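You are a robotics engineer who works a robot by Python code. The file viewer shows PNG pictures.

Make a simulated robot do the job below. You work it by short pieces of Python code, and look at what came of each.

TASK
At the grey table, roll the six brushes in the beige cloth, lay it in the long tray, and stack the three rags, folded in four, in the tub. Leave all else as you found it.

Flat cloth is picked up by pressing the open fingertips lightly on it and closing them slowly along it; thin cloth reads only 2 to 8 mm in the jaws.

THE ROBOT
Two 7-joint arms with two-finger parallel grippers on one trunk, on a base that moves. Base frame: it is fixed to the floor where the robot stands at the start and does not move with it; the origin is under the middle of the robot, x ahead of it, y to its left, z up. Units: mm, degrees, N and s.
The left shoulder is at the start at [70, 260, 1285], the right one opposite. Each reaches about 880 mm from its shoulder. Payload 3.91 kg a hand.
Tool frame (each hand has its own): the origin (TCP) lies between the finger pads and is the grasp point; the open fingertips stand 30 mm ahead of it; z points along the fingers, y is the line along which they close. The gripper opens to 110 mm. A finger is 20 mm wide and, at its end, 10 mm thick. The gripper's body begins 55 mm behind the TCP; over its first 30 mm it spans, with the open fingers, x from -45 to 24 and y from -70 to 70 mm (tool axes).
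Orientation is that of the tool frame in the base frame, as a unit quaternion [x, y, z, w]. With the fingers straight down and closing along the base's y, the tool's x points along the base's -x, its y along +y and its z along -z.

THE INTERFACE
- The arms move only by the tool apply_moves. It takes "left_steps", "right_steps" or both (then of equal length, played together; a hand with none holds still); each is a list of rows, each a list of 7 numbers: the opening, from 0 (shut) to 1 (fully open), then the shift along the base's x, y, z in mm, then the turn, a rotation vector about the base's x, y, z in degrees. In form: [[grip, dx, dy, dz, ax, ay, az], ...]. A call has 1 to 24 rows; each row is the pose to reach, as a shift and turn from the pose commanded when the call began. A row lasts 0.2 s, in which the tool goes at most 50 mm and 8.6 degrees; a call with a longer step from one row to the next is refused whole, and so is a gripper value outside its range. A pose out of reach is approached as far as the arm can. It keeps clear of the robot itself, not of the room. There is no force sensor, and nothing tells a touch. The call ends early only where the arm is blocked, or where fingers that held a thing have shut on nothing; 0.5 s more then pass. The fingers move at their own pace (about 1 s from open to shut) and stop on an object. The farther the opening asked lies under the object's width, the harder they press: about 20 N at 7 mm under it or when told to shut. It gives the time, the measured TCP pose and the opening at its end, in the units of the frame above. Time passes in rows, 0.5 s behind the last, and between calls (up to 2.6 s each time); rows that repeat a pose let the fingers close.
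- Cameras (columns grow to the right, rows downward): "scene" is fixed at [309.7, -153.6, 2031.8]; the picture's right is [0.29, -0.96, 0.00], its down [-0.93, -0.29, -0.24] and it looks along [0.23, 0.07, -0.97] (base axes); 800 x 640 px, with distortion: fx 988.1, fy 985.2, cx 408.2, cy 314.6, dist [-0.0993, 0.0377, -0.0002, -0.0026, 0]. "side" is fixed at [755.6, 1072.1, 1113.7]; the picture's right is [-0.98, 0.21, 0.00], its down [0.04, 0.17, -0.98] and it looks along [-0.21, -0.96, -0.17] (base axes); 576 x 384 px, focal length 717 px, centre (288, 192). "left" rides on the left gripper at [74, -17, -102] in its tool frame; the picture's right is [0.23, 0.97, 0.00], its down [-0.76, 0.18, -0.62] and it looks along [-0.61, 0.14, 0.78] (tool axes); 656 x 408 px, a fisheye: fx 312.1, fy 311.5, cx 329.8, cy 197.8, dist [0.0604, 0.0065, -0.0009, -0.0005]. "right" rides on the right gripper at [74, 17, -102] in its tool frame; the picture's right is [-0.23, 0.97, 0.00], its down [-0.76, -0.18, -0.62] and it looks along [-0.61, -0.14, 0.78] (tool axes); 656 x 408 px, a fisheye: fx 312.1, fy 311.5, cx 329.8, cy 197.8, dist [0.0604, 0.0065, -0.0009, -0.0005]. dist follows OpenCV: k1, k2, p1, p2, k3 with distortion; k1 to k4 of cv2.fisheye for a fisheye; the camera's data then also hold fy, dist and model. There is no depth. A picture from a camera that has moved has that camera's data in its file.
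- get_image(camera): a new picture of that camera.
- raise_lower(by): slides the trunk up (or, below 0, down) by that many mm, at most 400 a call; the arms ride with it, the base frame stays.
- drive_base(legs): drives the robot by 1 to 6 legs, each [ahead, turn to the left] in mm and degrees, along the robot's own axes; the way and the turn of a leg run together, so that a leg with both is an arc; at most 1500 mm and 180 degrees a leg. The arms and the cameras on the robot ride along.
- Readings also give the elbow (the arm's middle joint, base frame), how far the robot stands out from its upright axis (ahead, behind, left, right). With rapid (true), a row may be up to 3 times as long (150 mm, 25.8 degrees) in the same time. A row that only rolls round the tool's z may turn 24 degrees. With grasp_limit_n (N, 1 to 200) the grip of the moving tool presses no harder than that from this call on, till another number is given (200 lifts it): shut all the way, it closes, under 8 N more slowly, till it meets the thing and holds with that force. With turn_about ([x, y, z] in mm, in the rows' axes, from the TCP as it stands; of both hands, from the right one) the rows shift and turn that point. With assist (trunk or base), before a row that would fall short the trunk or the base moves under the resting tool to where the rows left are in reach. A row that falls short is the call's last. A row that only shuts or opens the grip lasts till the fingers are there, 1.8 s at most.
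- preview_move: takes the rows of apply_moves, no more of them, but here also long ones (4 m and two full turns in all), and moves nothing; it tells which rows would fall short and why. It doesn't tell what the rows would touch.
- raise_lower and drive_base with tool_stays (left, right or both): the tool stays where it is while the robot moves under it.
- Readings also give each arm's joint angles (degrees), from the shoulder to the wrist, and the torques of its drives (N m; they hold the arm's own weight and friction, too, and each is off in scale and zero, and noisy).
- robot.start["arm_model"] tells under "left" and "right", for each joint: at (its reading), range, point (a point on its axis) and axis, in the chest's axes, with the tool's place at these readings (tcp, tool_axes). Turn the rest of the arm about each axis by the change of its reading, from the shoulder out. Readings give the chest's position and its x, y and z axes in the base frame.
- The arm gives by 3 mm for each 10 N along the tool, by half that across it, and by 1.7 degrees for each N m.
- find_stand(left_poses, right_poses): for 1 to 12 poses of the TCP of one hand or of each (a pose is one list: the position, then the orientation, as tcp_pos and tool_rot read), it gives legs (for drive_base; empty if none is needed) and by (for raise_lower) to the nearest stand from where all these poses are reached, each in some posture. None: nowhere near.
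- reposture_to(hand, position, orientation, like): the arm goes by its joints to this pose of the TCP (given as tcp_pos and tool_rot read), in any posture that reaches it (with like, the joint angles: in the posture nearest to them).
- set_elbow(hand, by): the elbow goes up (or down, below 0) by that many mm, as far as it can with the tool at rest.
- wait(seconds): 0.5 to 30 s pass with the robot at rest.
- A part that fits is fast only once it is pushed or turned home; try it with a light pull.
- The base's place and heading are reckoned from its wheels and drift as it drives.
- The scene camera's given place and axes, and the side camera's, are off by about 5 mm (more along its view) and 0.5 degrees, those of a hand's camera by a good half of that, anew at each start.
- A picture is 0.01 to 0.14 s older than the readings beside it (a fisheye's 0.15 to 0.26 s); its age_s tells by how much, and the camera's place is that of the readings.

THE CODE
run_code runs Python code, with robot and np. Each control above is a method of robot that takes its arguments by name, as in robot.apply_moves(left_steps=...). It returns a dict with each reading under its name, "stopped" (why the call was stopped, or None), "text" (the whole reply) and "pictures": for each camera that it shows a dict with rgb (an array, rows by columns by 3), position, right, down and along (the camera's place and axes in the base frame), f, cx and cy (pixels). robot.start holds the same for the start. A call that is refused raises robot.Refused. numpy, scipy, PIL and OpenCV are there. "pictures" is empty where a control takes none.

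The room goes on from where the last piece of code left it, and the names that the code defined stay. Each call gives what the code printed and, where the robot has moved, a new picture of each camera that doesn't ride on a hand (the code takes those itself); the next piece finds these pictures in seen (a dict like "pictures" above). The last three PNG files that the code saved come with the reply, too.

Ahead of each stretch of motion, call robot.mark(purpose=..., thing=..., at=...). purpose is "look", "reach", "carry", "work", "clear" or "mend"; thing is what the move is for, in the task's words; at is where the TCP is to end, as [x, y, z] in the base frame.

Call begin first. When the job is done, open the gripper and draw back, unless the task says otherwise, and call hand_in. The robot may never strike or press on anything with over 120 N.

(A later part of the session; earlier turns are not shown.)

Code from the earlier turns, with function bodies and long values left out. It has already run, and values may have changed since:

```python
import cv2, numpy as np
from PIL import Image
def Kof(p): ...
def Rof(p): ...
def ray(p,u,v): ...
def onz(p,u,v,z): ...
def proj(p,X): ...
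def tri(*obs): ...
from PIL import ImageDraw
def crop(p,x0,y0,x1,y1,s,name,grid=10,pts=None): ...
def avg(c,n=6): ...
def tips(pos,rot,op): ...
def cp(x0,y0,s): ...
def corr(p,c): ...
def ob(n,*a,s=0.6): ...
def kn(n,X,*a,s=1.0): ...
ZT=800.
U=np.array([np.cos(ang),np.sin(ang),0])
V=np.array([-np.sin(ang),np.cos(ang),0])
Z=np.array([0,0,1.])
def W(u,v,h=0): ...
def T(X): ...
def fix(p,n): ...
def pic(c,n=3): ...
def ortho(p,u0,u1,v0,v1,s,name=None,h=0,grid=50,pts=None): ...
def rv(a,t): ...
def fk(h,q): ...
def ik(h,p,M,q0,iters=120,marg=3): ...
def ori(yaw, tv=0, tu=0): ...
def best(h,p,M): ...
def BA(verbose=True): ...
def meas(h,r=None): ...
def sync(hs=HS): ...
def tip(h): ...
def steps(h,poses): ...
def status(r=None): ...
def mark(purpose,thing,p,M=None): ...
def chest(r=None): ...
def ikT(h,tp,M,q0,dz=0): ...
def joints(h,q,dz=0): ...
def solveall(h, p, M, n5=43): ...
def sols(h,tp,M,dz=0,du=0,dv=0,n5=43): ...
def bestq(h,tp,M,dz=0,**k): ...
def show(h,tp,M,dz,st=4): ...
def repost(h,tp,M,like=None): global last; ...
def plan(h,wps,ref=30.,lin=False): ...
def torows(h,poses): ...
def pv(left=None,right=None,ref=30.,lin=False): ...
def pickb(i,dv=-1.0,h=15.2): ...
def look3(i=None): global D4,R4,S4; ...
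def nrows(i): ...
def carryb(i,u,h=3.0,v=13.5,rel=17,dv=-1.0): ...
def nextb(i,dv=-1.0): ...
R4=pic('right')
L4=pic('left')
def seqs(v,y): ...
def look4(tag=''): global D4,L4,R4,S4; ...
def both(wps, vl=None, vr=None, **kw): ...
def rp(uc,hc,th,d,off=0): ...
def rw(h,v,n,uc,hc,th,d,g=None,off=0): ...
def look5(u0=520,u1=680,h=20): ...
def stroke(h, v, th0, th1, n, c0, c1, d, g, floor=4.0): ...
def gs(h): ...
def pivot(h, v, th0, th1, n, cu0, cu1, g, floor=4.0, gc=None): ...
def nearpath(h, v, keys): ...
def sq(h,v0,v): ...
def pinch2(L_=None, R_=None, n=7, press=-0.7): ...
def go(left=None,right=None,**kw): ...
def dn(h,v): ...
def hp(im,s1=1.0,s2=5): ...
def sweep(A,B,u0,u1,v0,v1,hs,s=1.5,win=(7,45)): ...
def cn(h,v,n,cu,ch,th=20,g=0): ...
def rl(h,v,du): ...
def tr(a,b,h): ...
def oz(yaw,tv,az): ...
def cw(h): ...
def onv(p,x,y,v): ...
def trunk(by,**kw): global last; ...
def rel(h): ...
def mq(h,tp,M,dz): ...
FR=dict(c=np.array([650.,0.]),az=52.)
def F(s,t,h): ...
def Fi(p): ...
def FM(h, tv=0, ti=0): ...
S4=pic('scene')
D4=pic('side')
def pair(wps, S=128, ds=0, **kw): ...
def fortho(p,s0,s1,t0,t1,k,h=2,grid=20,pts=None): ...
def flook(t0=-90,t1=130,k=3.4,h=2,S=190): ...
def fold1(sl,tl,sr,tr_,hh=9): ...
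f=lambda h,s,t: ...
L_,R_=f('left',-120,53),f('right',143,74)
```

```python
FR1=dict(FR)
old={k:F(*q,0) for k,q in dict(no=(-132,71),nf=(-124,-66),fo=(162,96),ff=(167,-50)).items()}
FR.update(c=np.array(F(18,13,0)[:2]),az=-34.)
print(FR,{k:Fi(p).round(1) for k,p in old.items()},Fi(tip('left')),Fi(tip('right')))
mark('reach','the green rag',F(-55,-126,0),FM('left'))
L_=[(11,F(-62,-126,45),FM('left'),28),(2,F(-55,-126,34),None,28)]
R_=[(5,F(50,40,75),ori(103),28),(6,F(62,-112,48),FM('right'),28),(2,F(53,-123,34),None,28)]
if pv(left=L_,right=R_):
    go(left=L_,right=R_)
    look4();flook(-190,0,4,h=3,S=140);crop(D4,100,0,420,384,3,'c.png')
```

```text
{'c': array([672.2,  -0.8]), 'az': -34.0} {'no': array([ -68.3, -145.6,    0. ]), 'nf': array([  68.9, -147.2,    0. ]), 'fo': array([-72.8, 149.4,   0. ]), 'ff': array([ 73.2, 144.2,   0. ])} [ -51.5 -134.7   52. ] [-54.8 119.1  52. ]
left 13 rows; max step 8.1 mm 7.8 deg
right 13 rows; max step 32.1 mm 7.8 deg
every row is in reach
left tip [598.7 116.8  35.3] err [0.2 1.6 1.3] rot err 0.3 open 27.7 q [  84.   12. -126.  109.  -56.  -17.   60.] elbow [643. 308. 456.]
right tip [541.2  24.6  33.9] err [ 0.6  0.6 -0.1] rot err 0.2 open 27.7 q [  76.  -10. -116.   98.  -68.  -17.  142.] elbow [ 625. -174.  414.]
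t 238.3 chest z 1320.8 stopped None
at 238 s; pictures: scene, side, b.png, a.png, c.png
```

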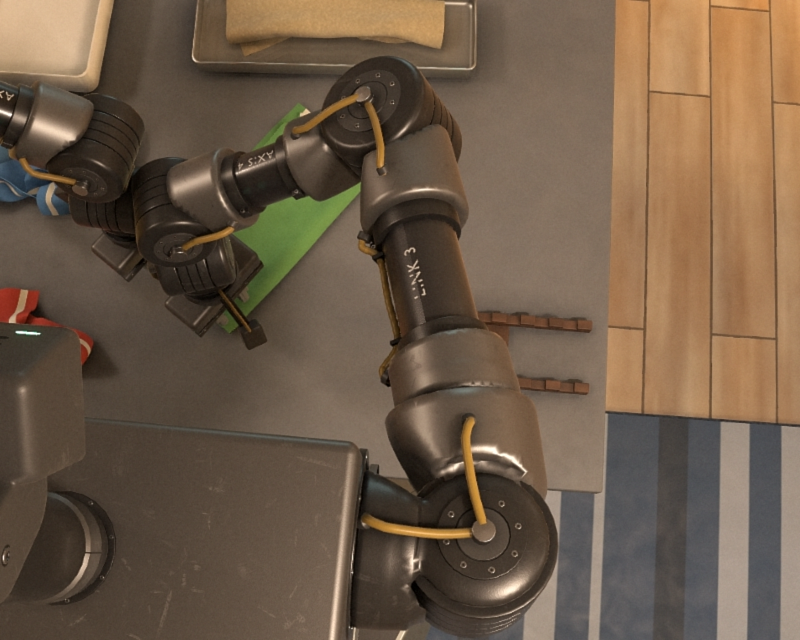

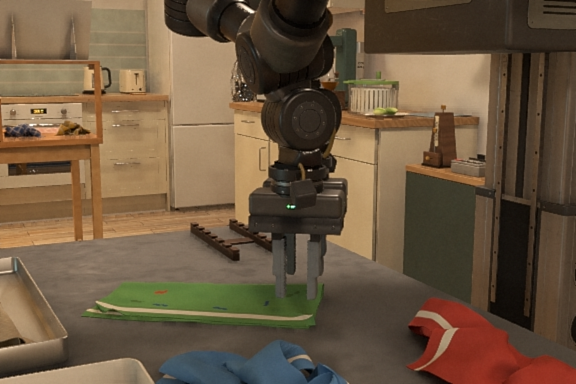

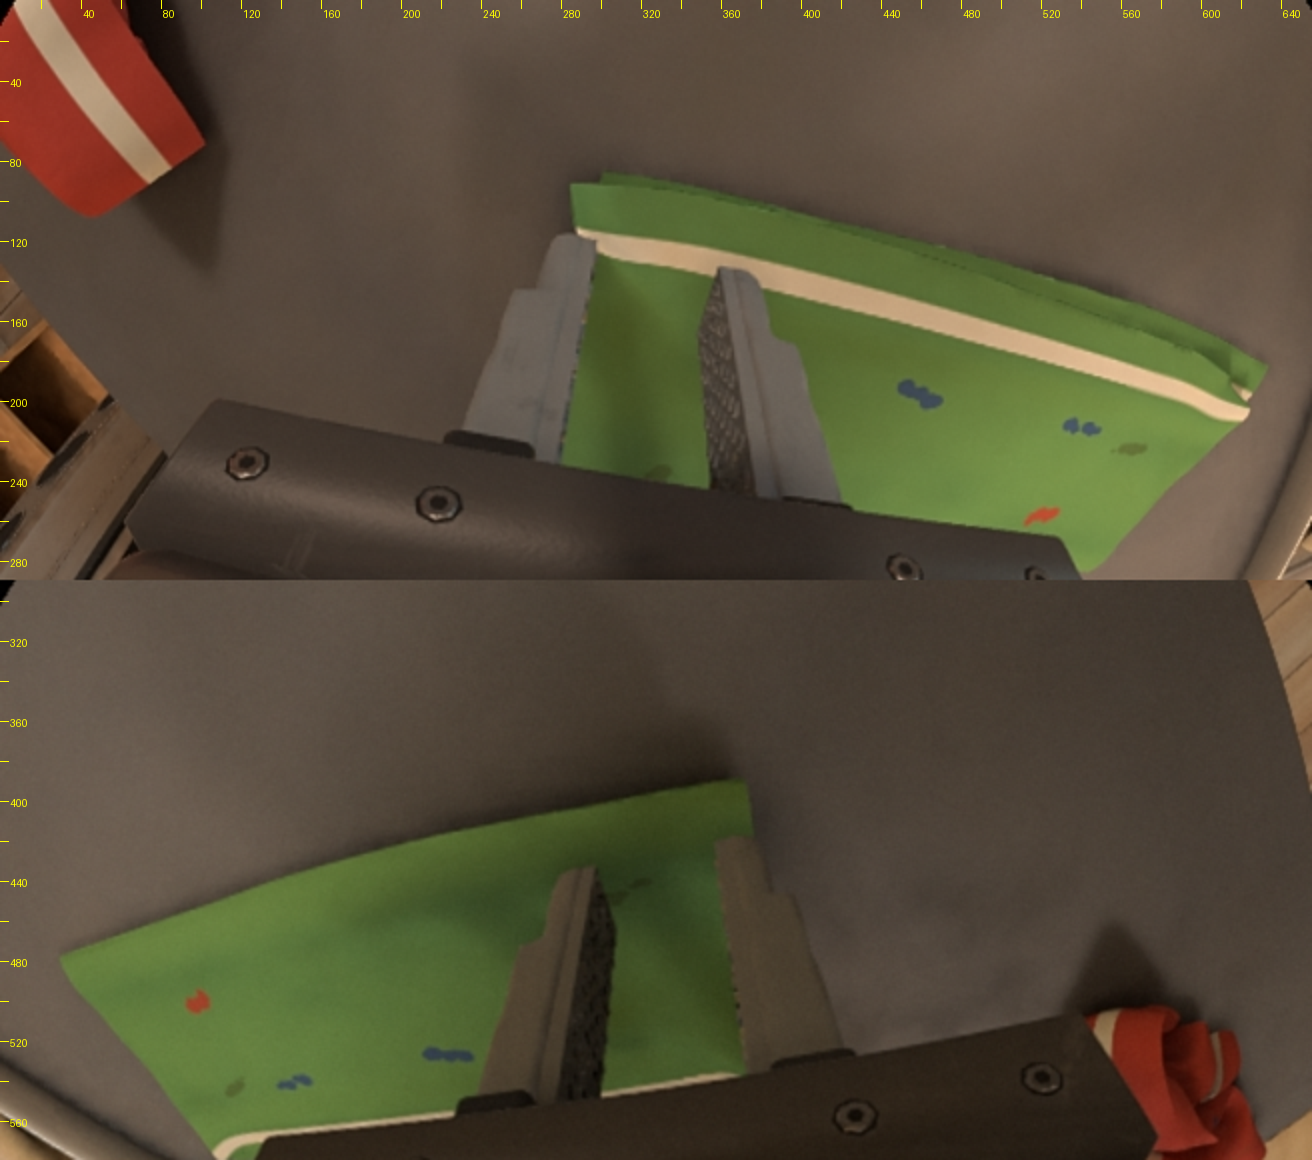

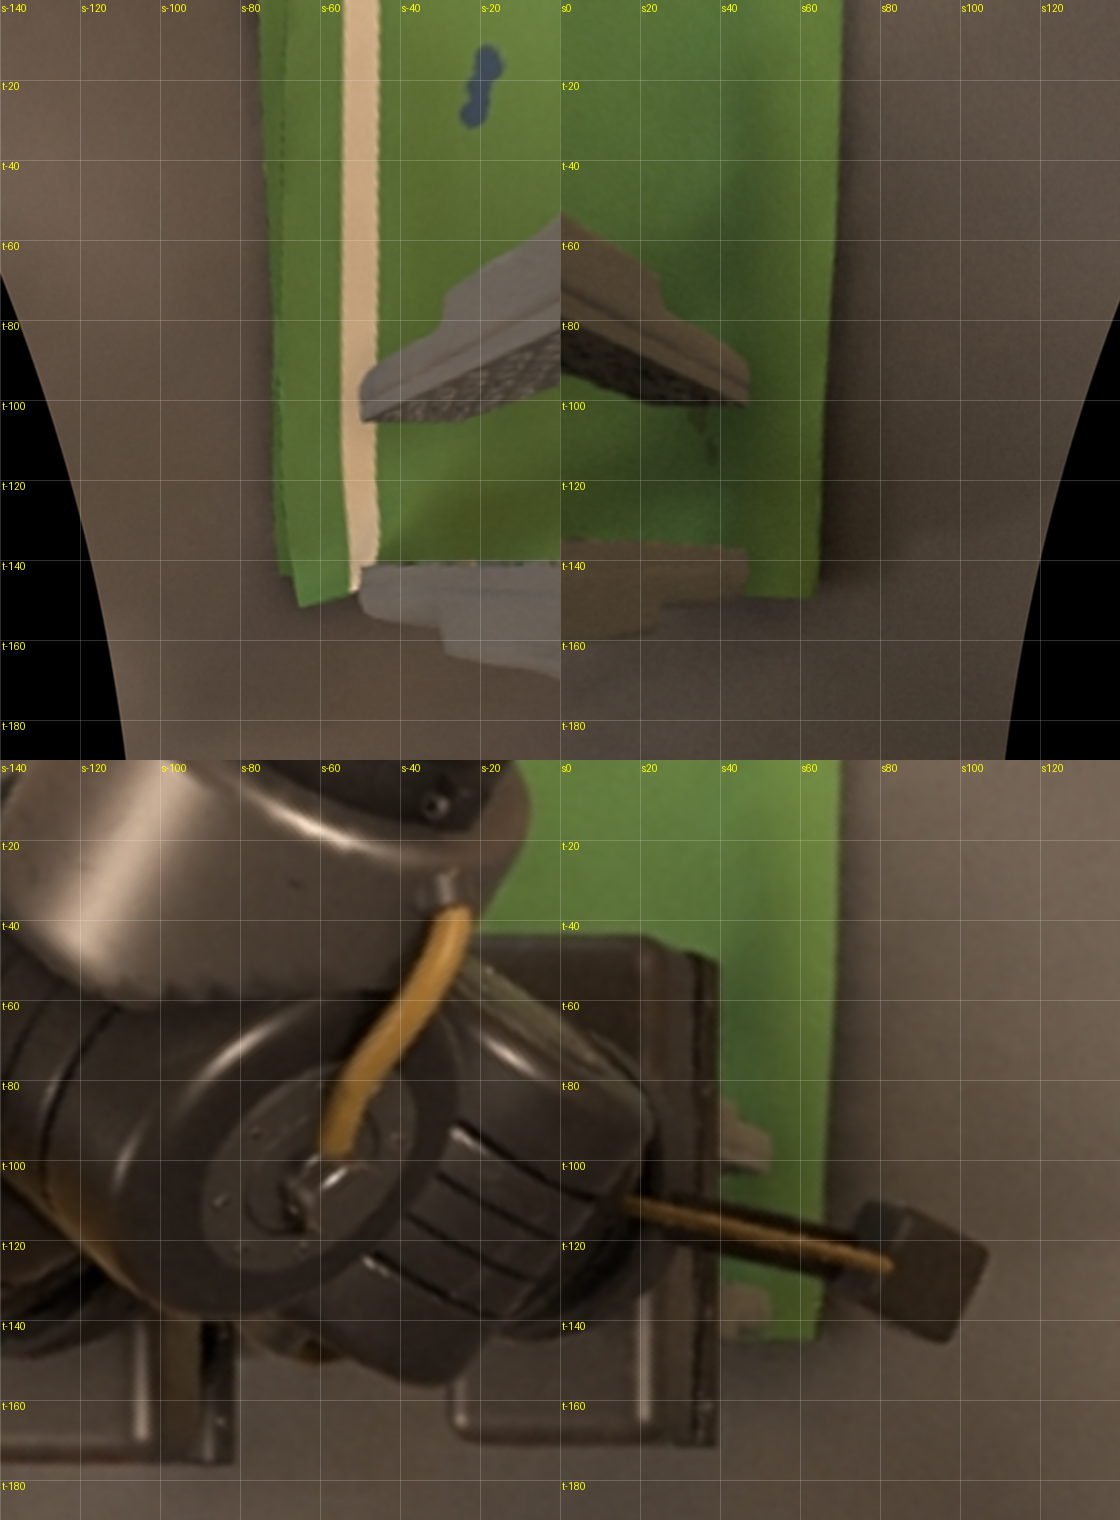

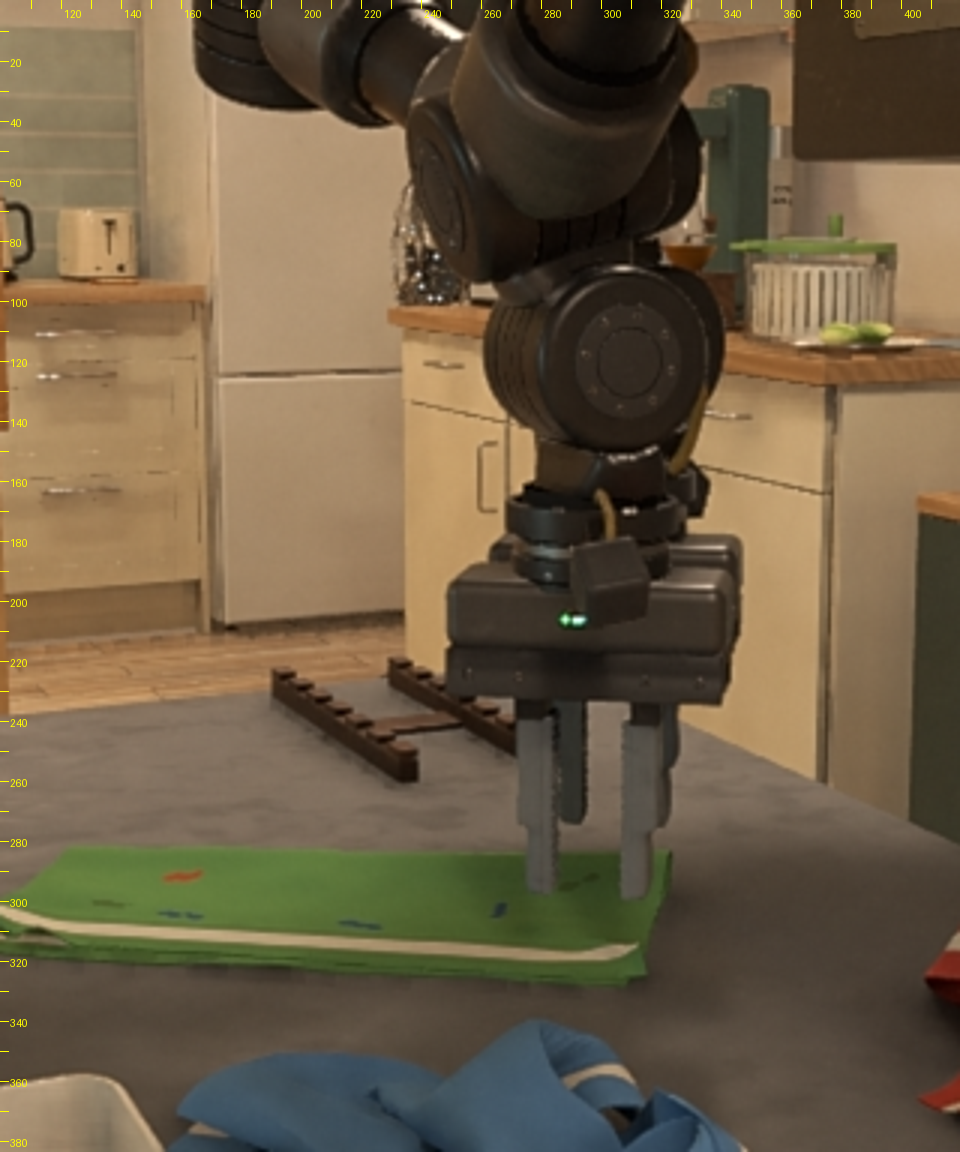

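```python
def flip(sl,sr,t0,t1,dl=0,dr=0,ti=6,tvE=10):
    m=(t0+t1)/2;R=(t1-t0)/2
    f=lambda h,s,ds:[(2,F(s,t0+4,26),FM(h,0,ti*0.3),0),(3,F(s,m-0.66*R,0.63*R),FM(h,0,ti),0),(3,F(s+ds*0.5,m,0.86*R),FM(h,tvE*0.3,ti),0),(3,F(s+ds,m+0.62*R,0.6*R),FM(h,tvE*0.7,ti*0.7),0),(3,F(s+ds,t1-8,24),FM(h,tvE,ti*0.3),0)]
    return f('left',sl,dl),f('right',sr,dr)
L_,R_=flip(-57,52,-118,125,-2,2)
pre=lambda s,t:[(3,F(s,t,0.5),None,28),(1,F(s,t+7,0.5),None,0)]
if pv(left=pre(-57,-123)+L_,right=pre(52,-126)+R_):
    go(left=[(4,F(-57,-123,0.6),None,28),(1,)],right=[(4,F(52,-126,0.6),None,28),(1,)],quiet=True)
    go(left=[(7,F(-57,-116,0.6),None,0),(2,)],right=[(7,F(52,-119,0.6),None,0),(2,)],lin=True)
    look4();crop(D4,200,220,380,350,6,'c.png')
```

```text
left 18 rows; max step 30.5 mm 1.5 deg
right 18 rows; max step 30.5 mm 1.5 deg
every row is in reach
left tip [607.5 113.3   3. ] err [-0.4  2.   2.4] rot err 0.2 open 0.0 q [  80.   11. -126.  102.  -54.  -18.   55.] elbow [638. 302. 430.]
right tip [544.3  23.9   2.5] err [-0.1  1.3  1.9] rot err 0.5 open 0.0 q [  73.   -9. -118.   94.  -65.  -19.  137.] elbow [ 619. -178.  391.]
t 243.2 chest z 1320.8 stopped None
at 243 s; pictures: scene, side, b.png, c.png
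```

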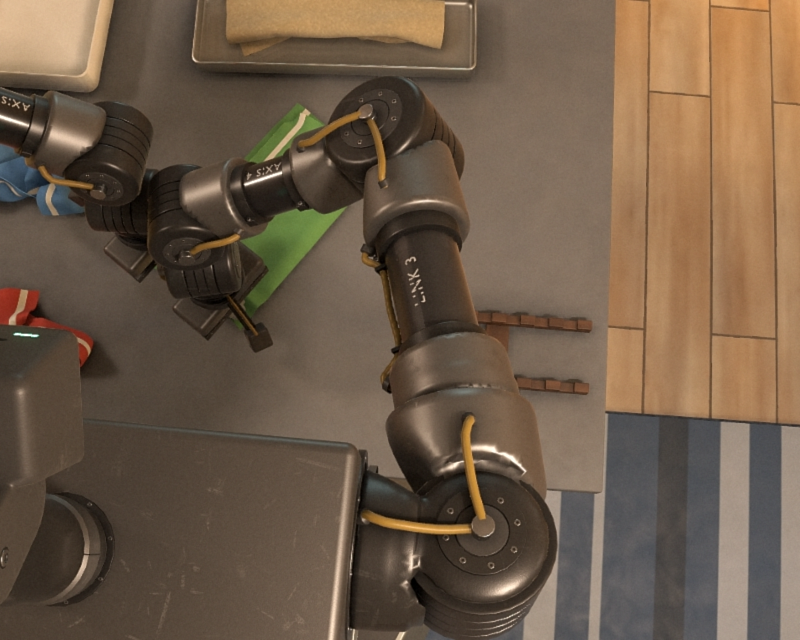

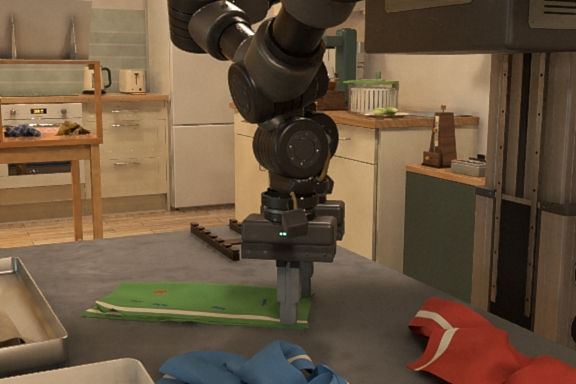

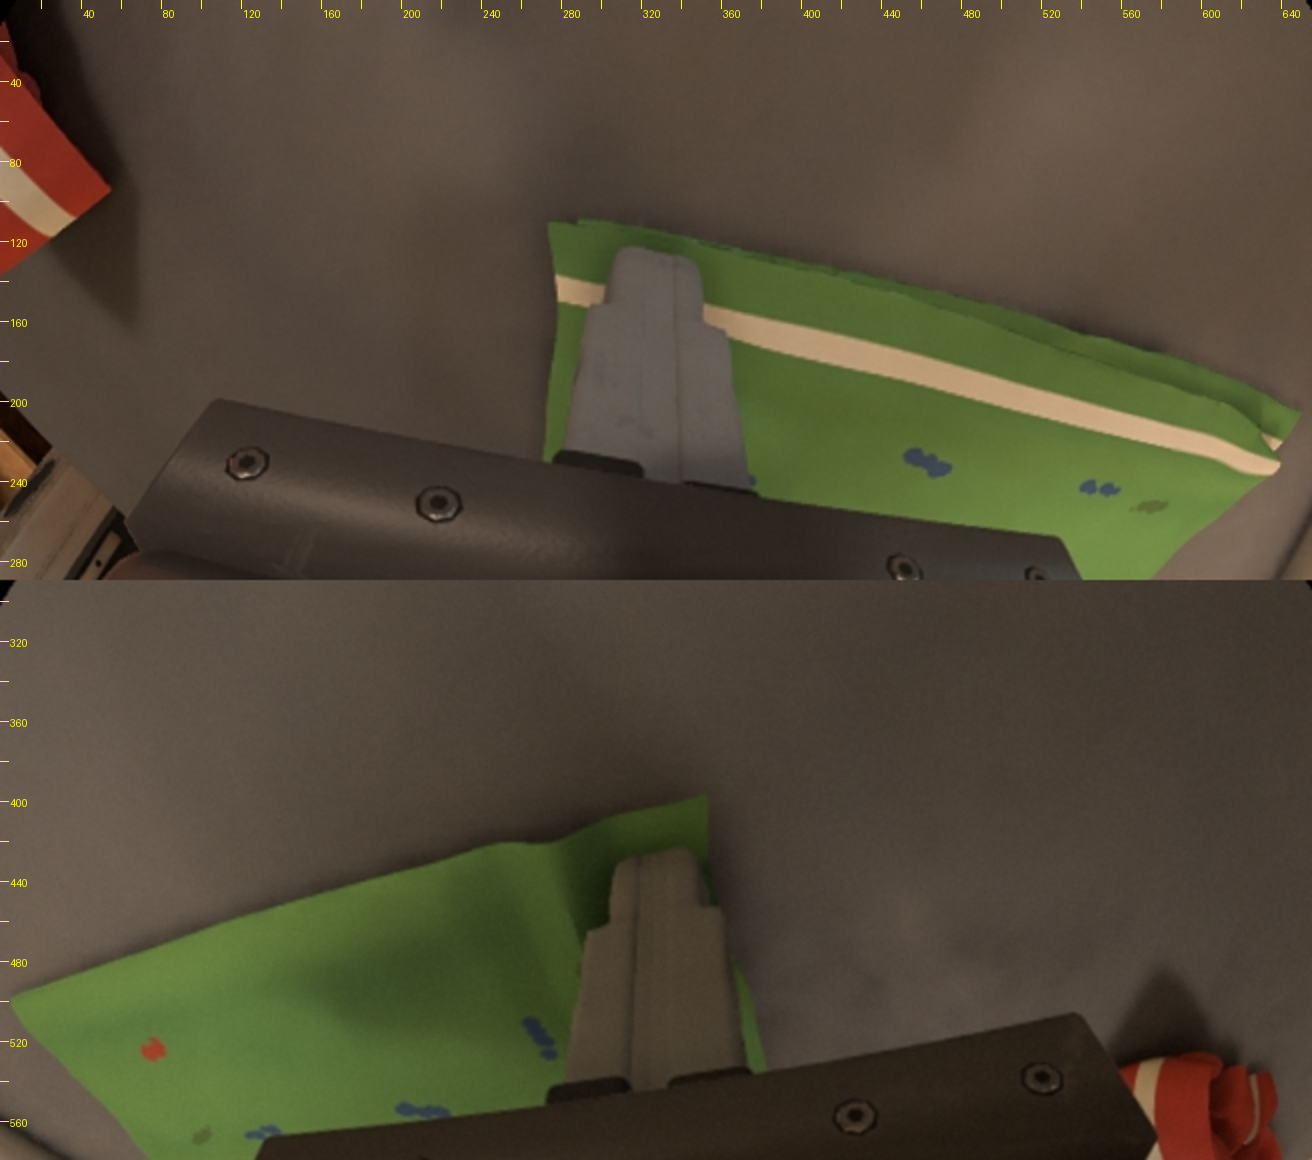

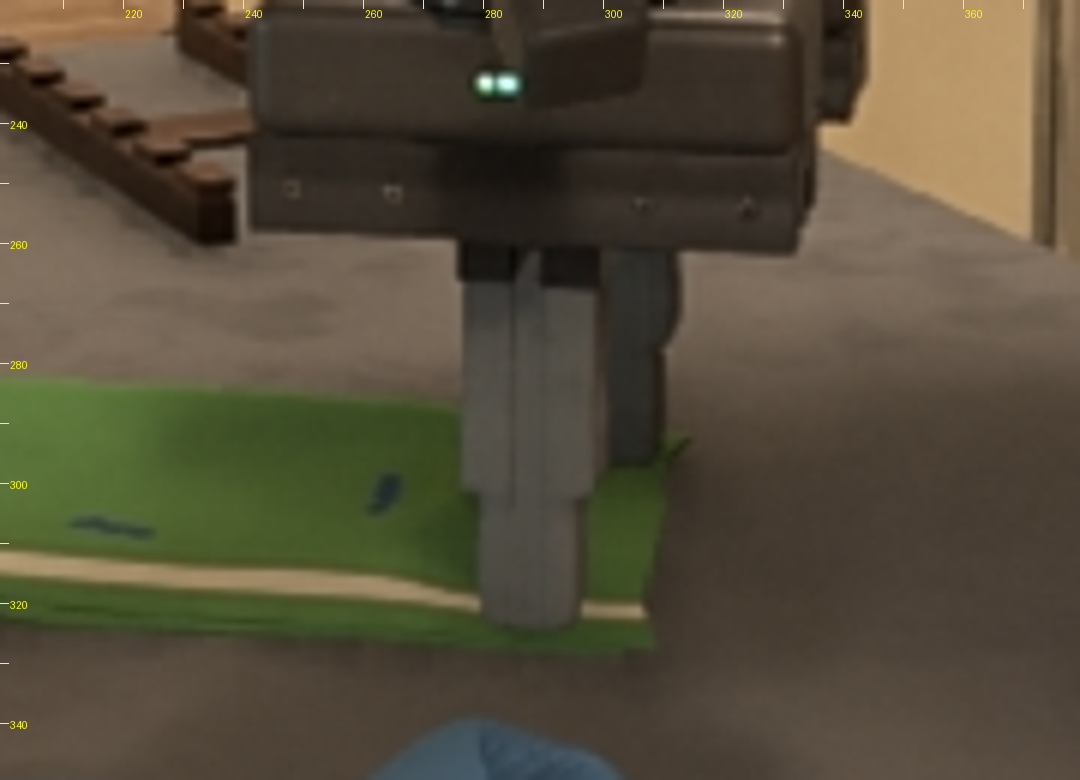

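```python
flook(-170,-50,5,h=3,S=120)
crop(R4,200,80,420,260,5,'c.png')
```

```text
at 243 s; pictures: a.png, c.png
```

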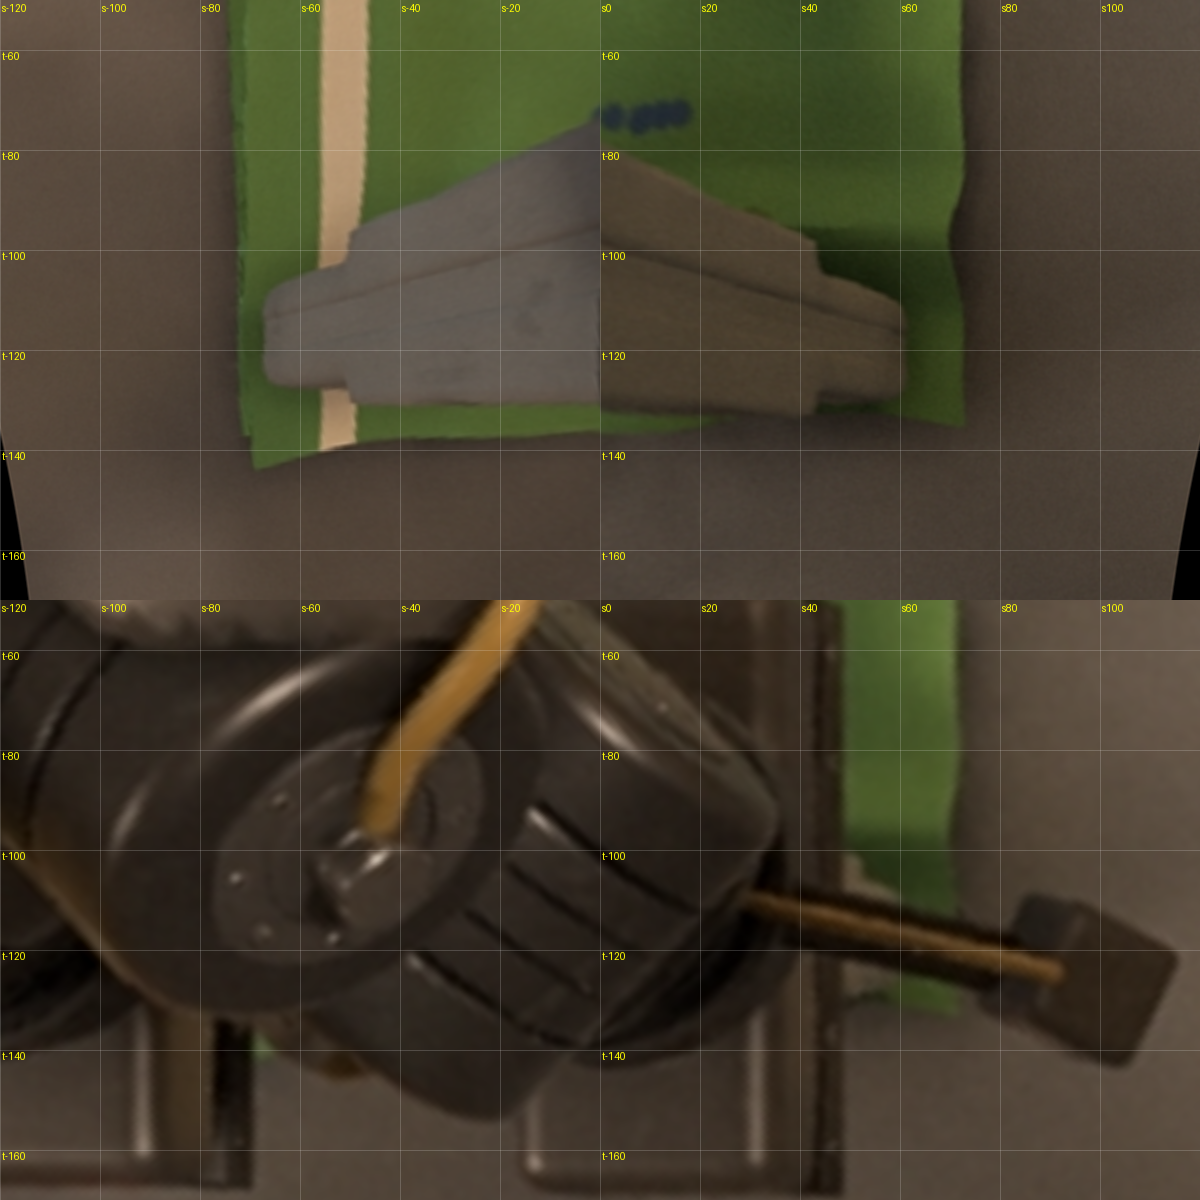

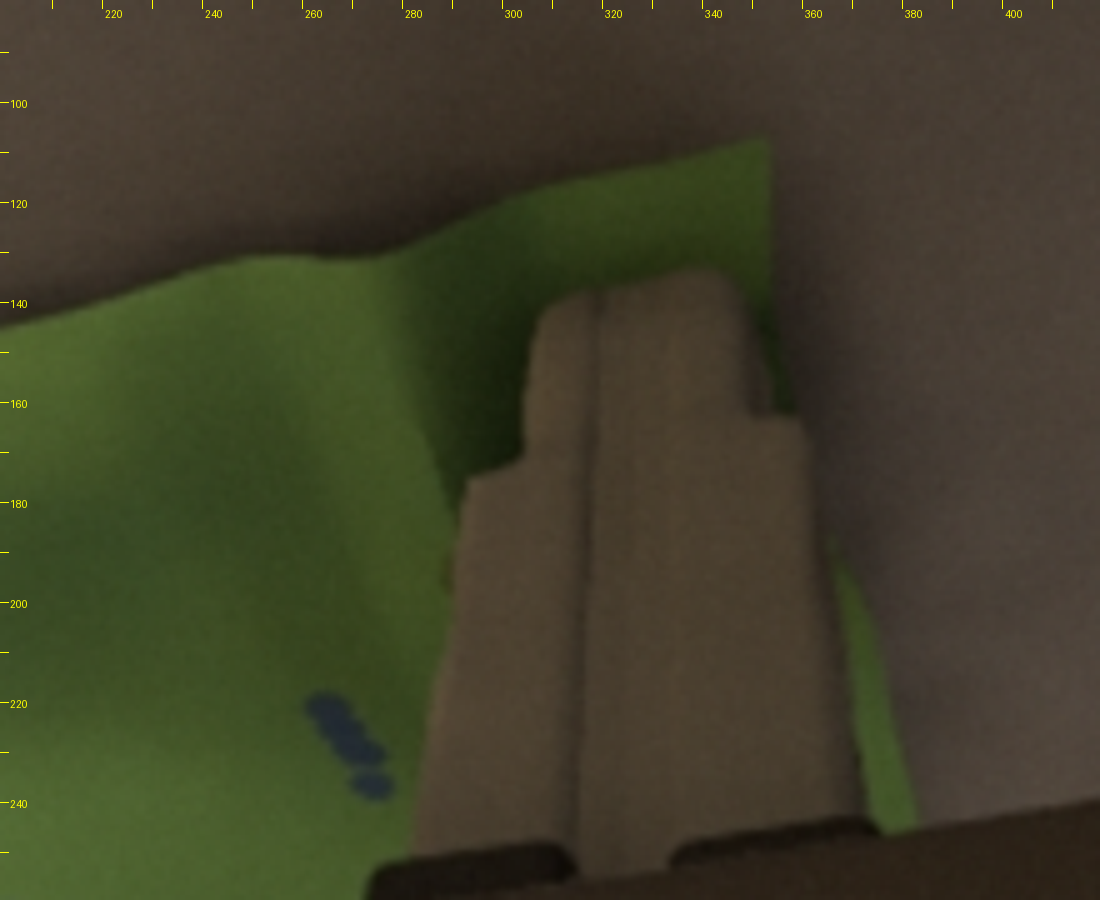

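```python
mark('mend','the green rag',F(-57,-100,0),FM('left'))
go(left=[(2,F(-57,-114,14),None,0),(3,F(-57,-105,19),None,50),(3,F(-57,-105,0),None,50),(1,)],
   right=[(2,F(53,-117,14),None,0),(3,F(53,-101,22),None,50),(3,F(53,-101,-0.3),None,50),(1,)])
look4();flook(-170,-30,4,h=3,S=120);Image.open('a.png').crop((0,0,960,560)).save('c.png')
go(left=[(5,F(-57,-99,0),None,30)],right=[(5,F(53,-95,-0.3),None,30)],lin=True)
look4();crop(D4,200,220,380,350,6,'a.png')
```

```text
left tip [617.5 106.4   2.9] err [0.5 1.3 2.9] rot err 0.3 open 50.3 q [  80.   10. -126.  100.  -54.  -16.   54.] elbow [639. 297. 429.]
right tip [559.4  12.2   2.2] err [0.6 0.5 2.5] rot err 0.5 open 50.3 q [  74.   -7. -119.   93.  -64.  -18.  134.] elbow [ 623. -191.  396.]
t 245.2 chest z 1320.7 stopped None
left tip [621.7 103.6   2.8] err [-0.3  1.8  2.8] rot err 0.2 open 28.5 q [  80.   10. -125.   99.  -54.  -15.   53.] elbow [639. 294. 429.]
right tip [562.6  10.8   2.3] err [-1.2  2.4  2.6] rot err 0.4 open 28.9 q [  74.   -7. -119.   93.  -64.  -17.  134.] elbow [ 624. -192.  396.]
t 246.7 chest z 1320.4 stopped None
at 247 s; pictures: scene, side, c.png, b.png, a.png
```

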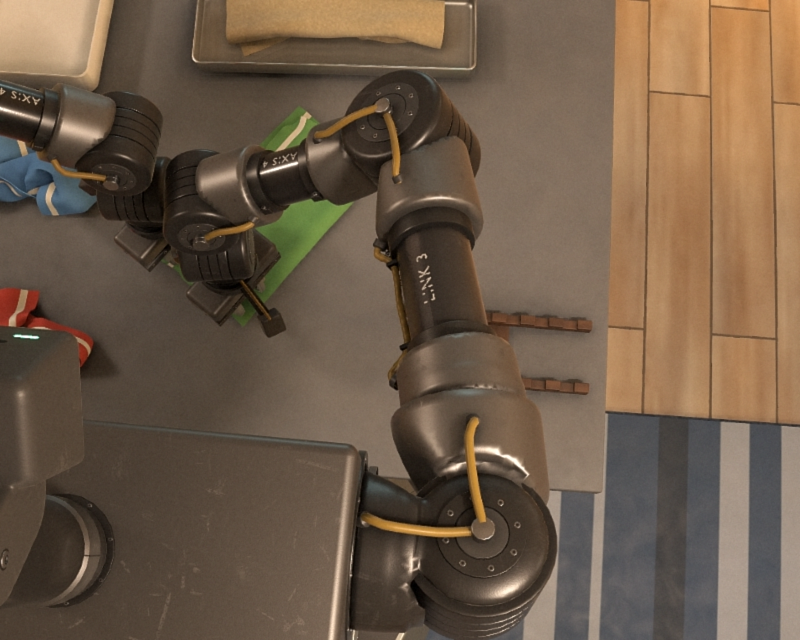

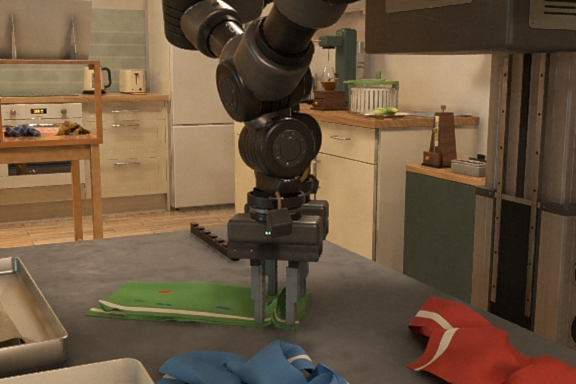

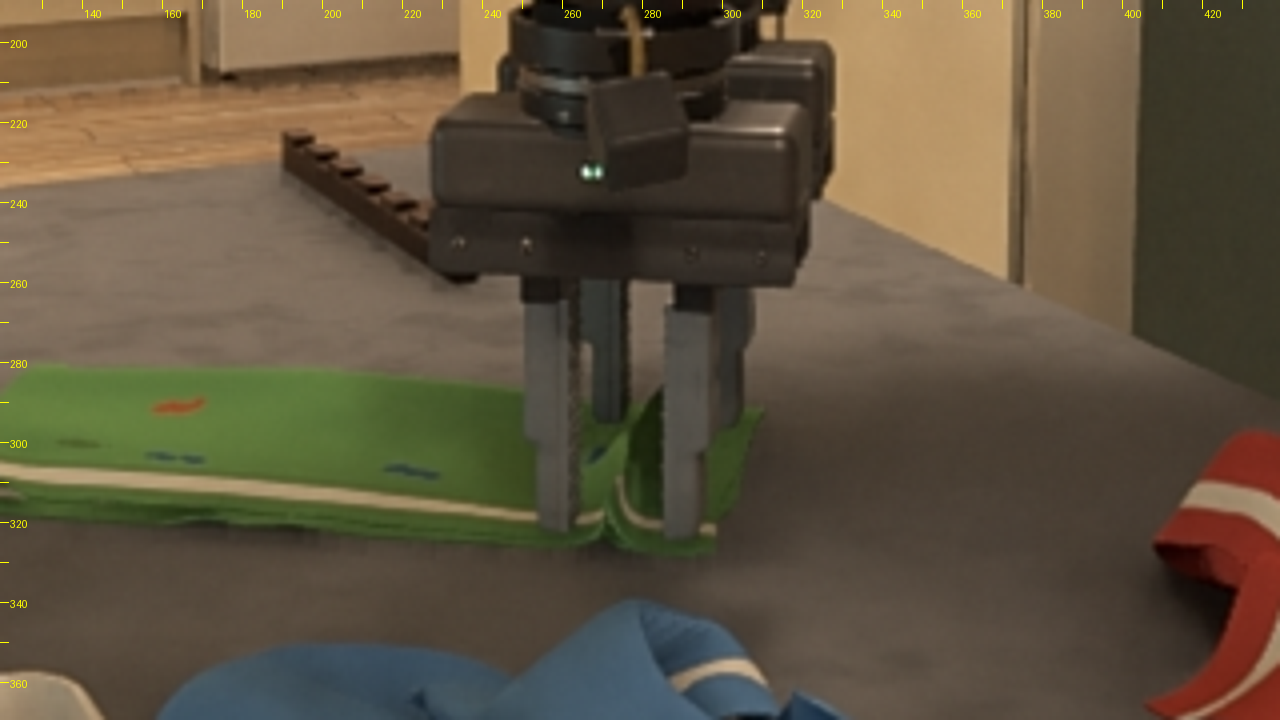

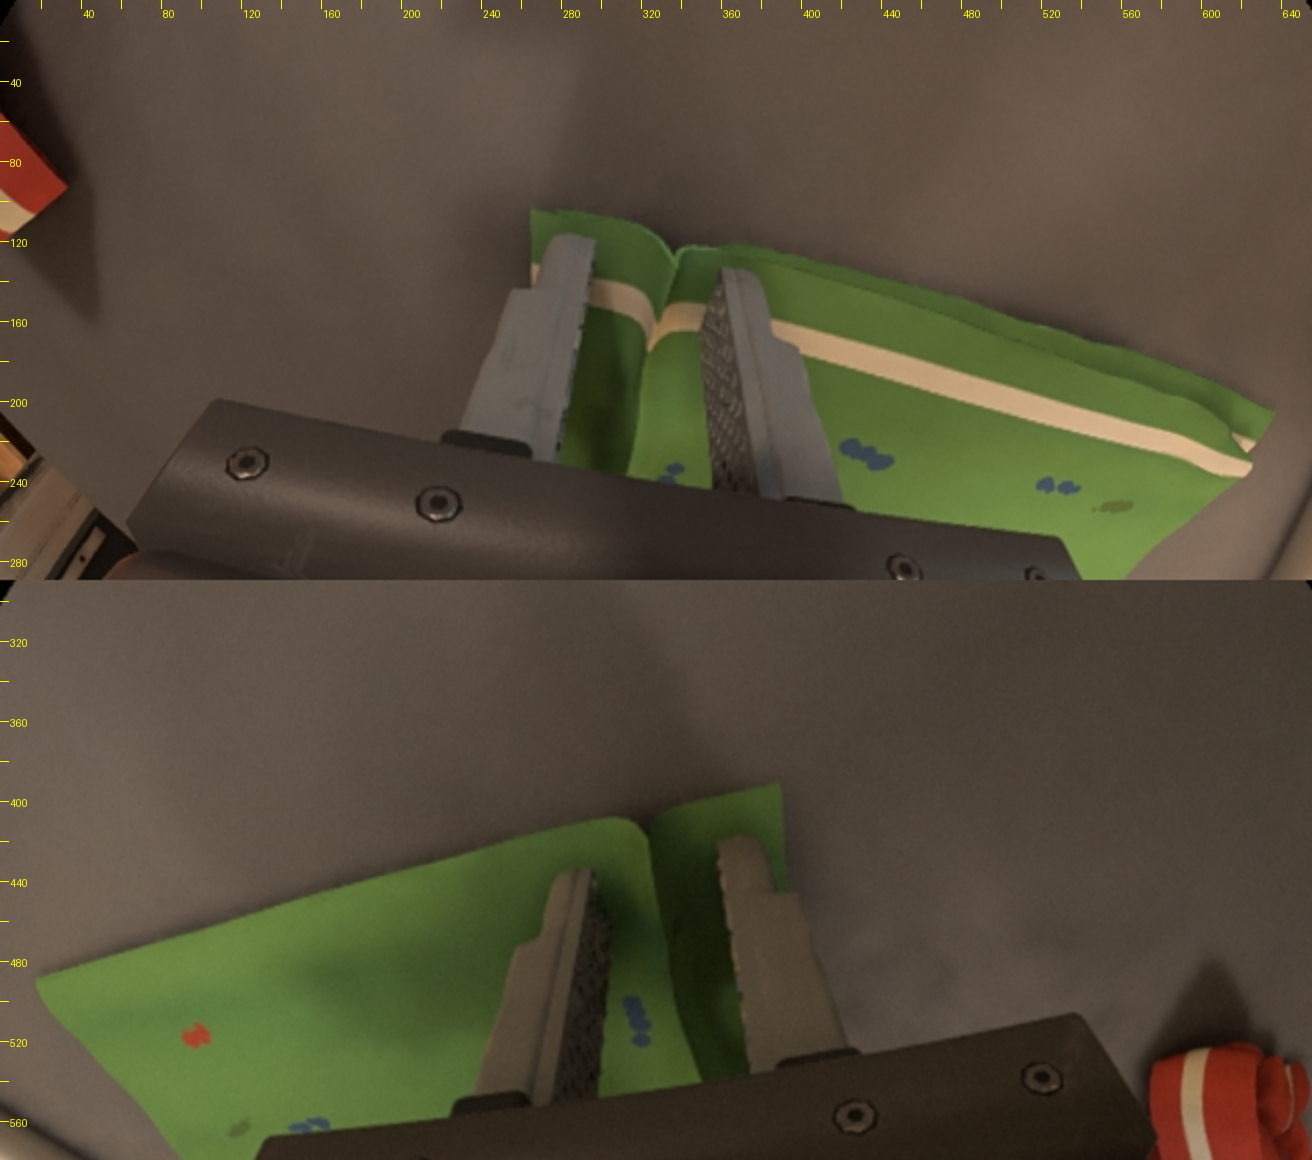

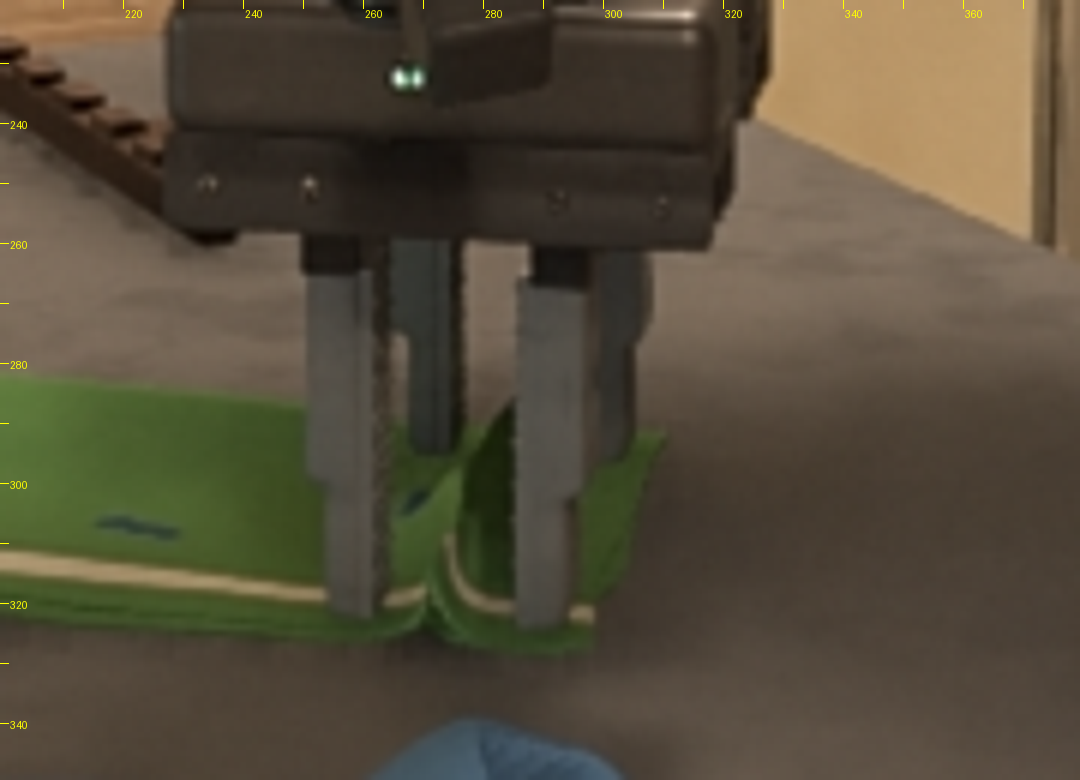

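```python
go(left=[(5,F(-57,-93,0.4),None,0),(2,)],right=[(5,F(53,-90,0.1),None,0),(2,)],lin=True)
look4();flook(-150,170,2.4,h=3,S=130);crop(D4,200,220,380,350,6,'c.png')
print(Fi(tip('left')),Fi(tip('right')))
```

```text
left tip [627.3 100.4   3.1] err [0.3 2.  2.7] rot err 0.2 open 2.7 q [  80.    9. -125.   98.  -55.  -15.   53.] elbow [640. 290. 430.]
right tip [567.4   7.7   2.3] err [-0.5  2.2  2.2] rot err 0.4 open 4.7 q [  74.   -7. -119.   93.  -64.  -17.  133.] elbow [ 625. -196.  397.]
t 248.3 chest z 1320.4 stopped None
[-57.  -93.    0.4] [ 53.  -90.    0.1]
at 248 s; pictures: scene, side, b.png, a.png, c.png
```

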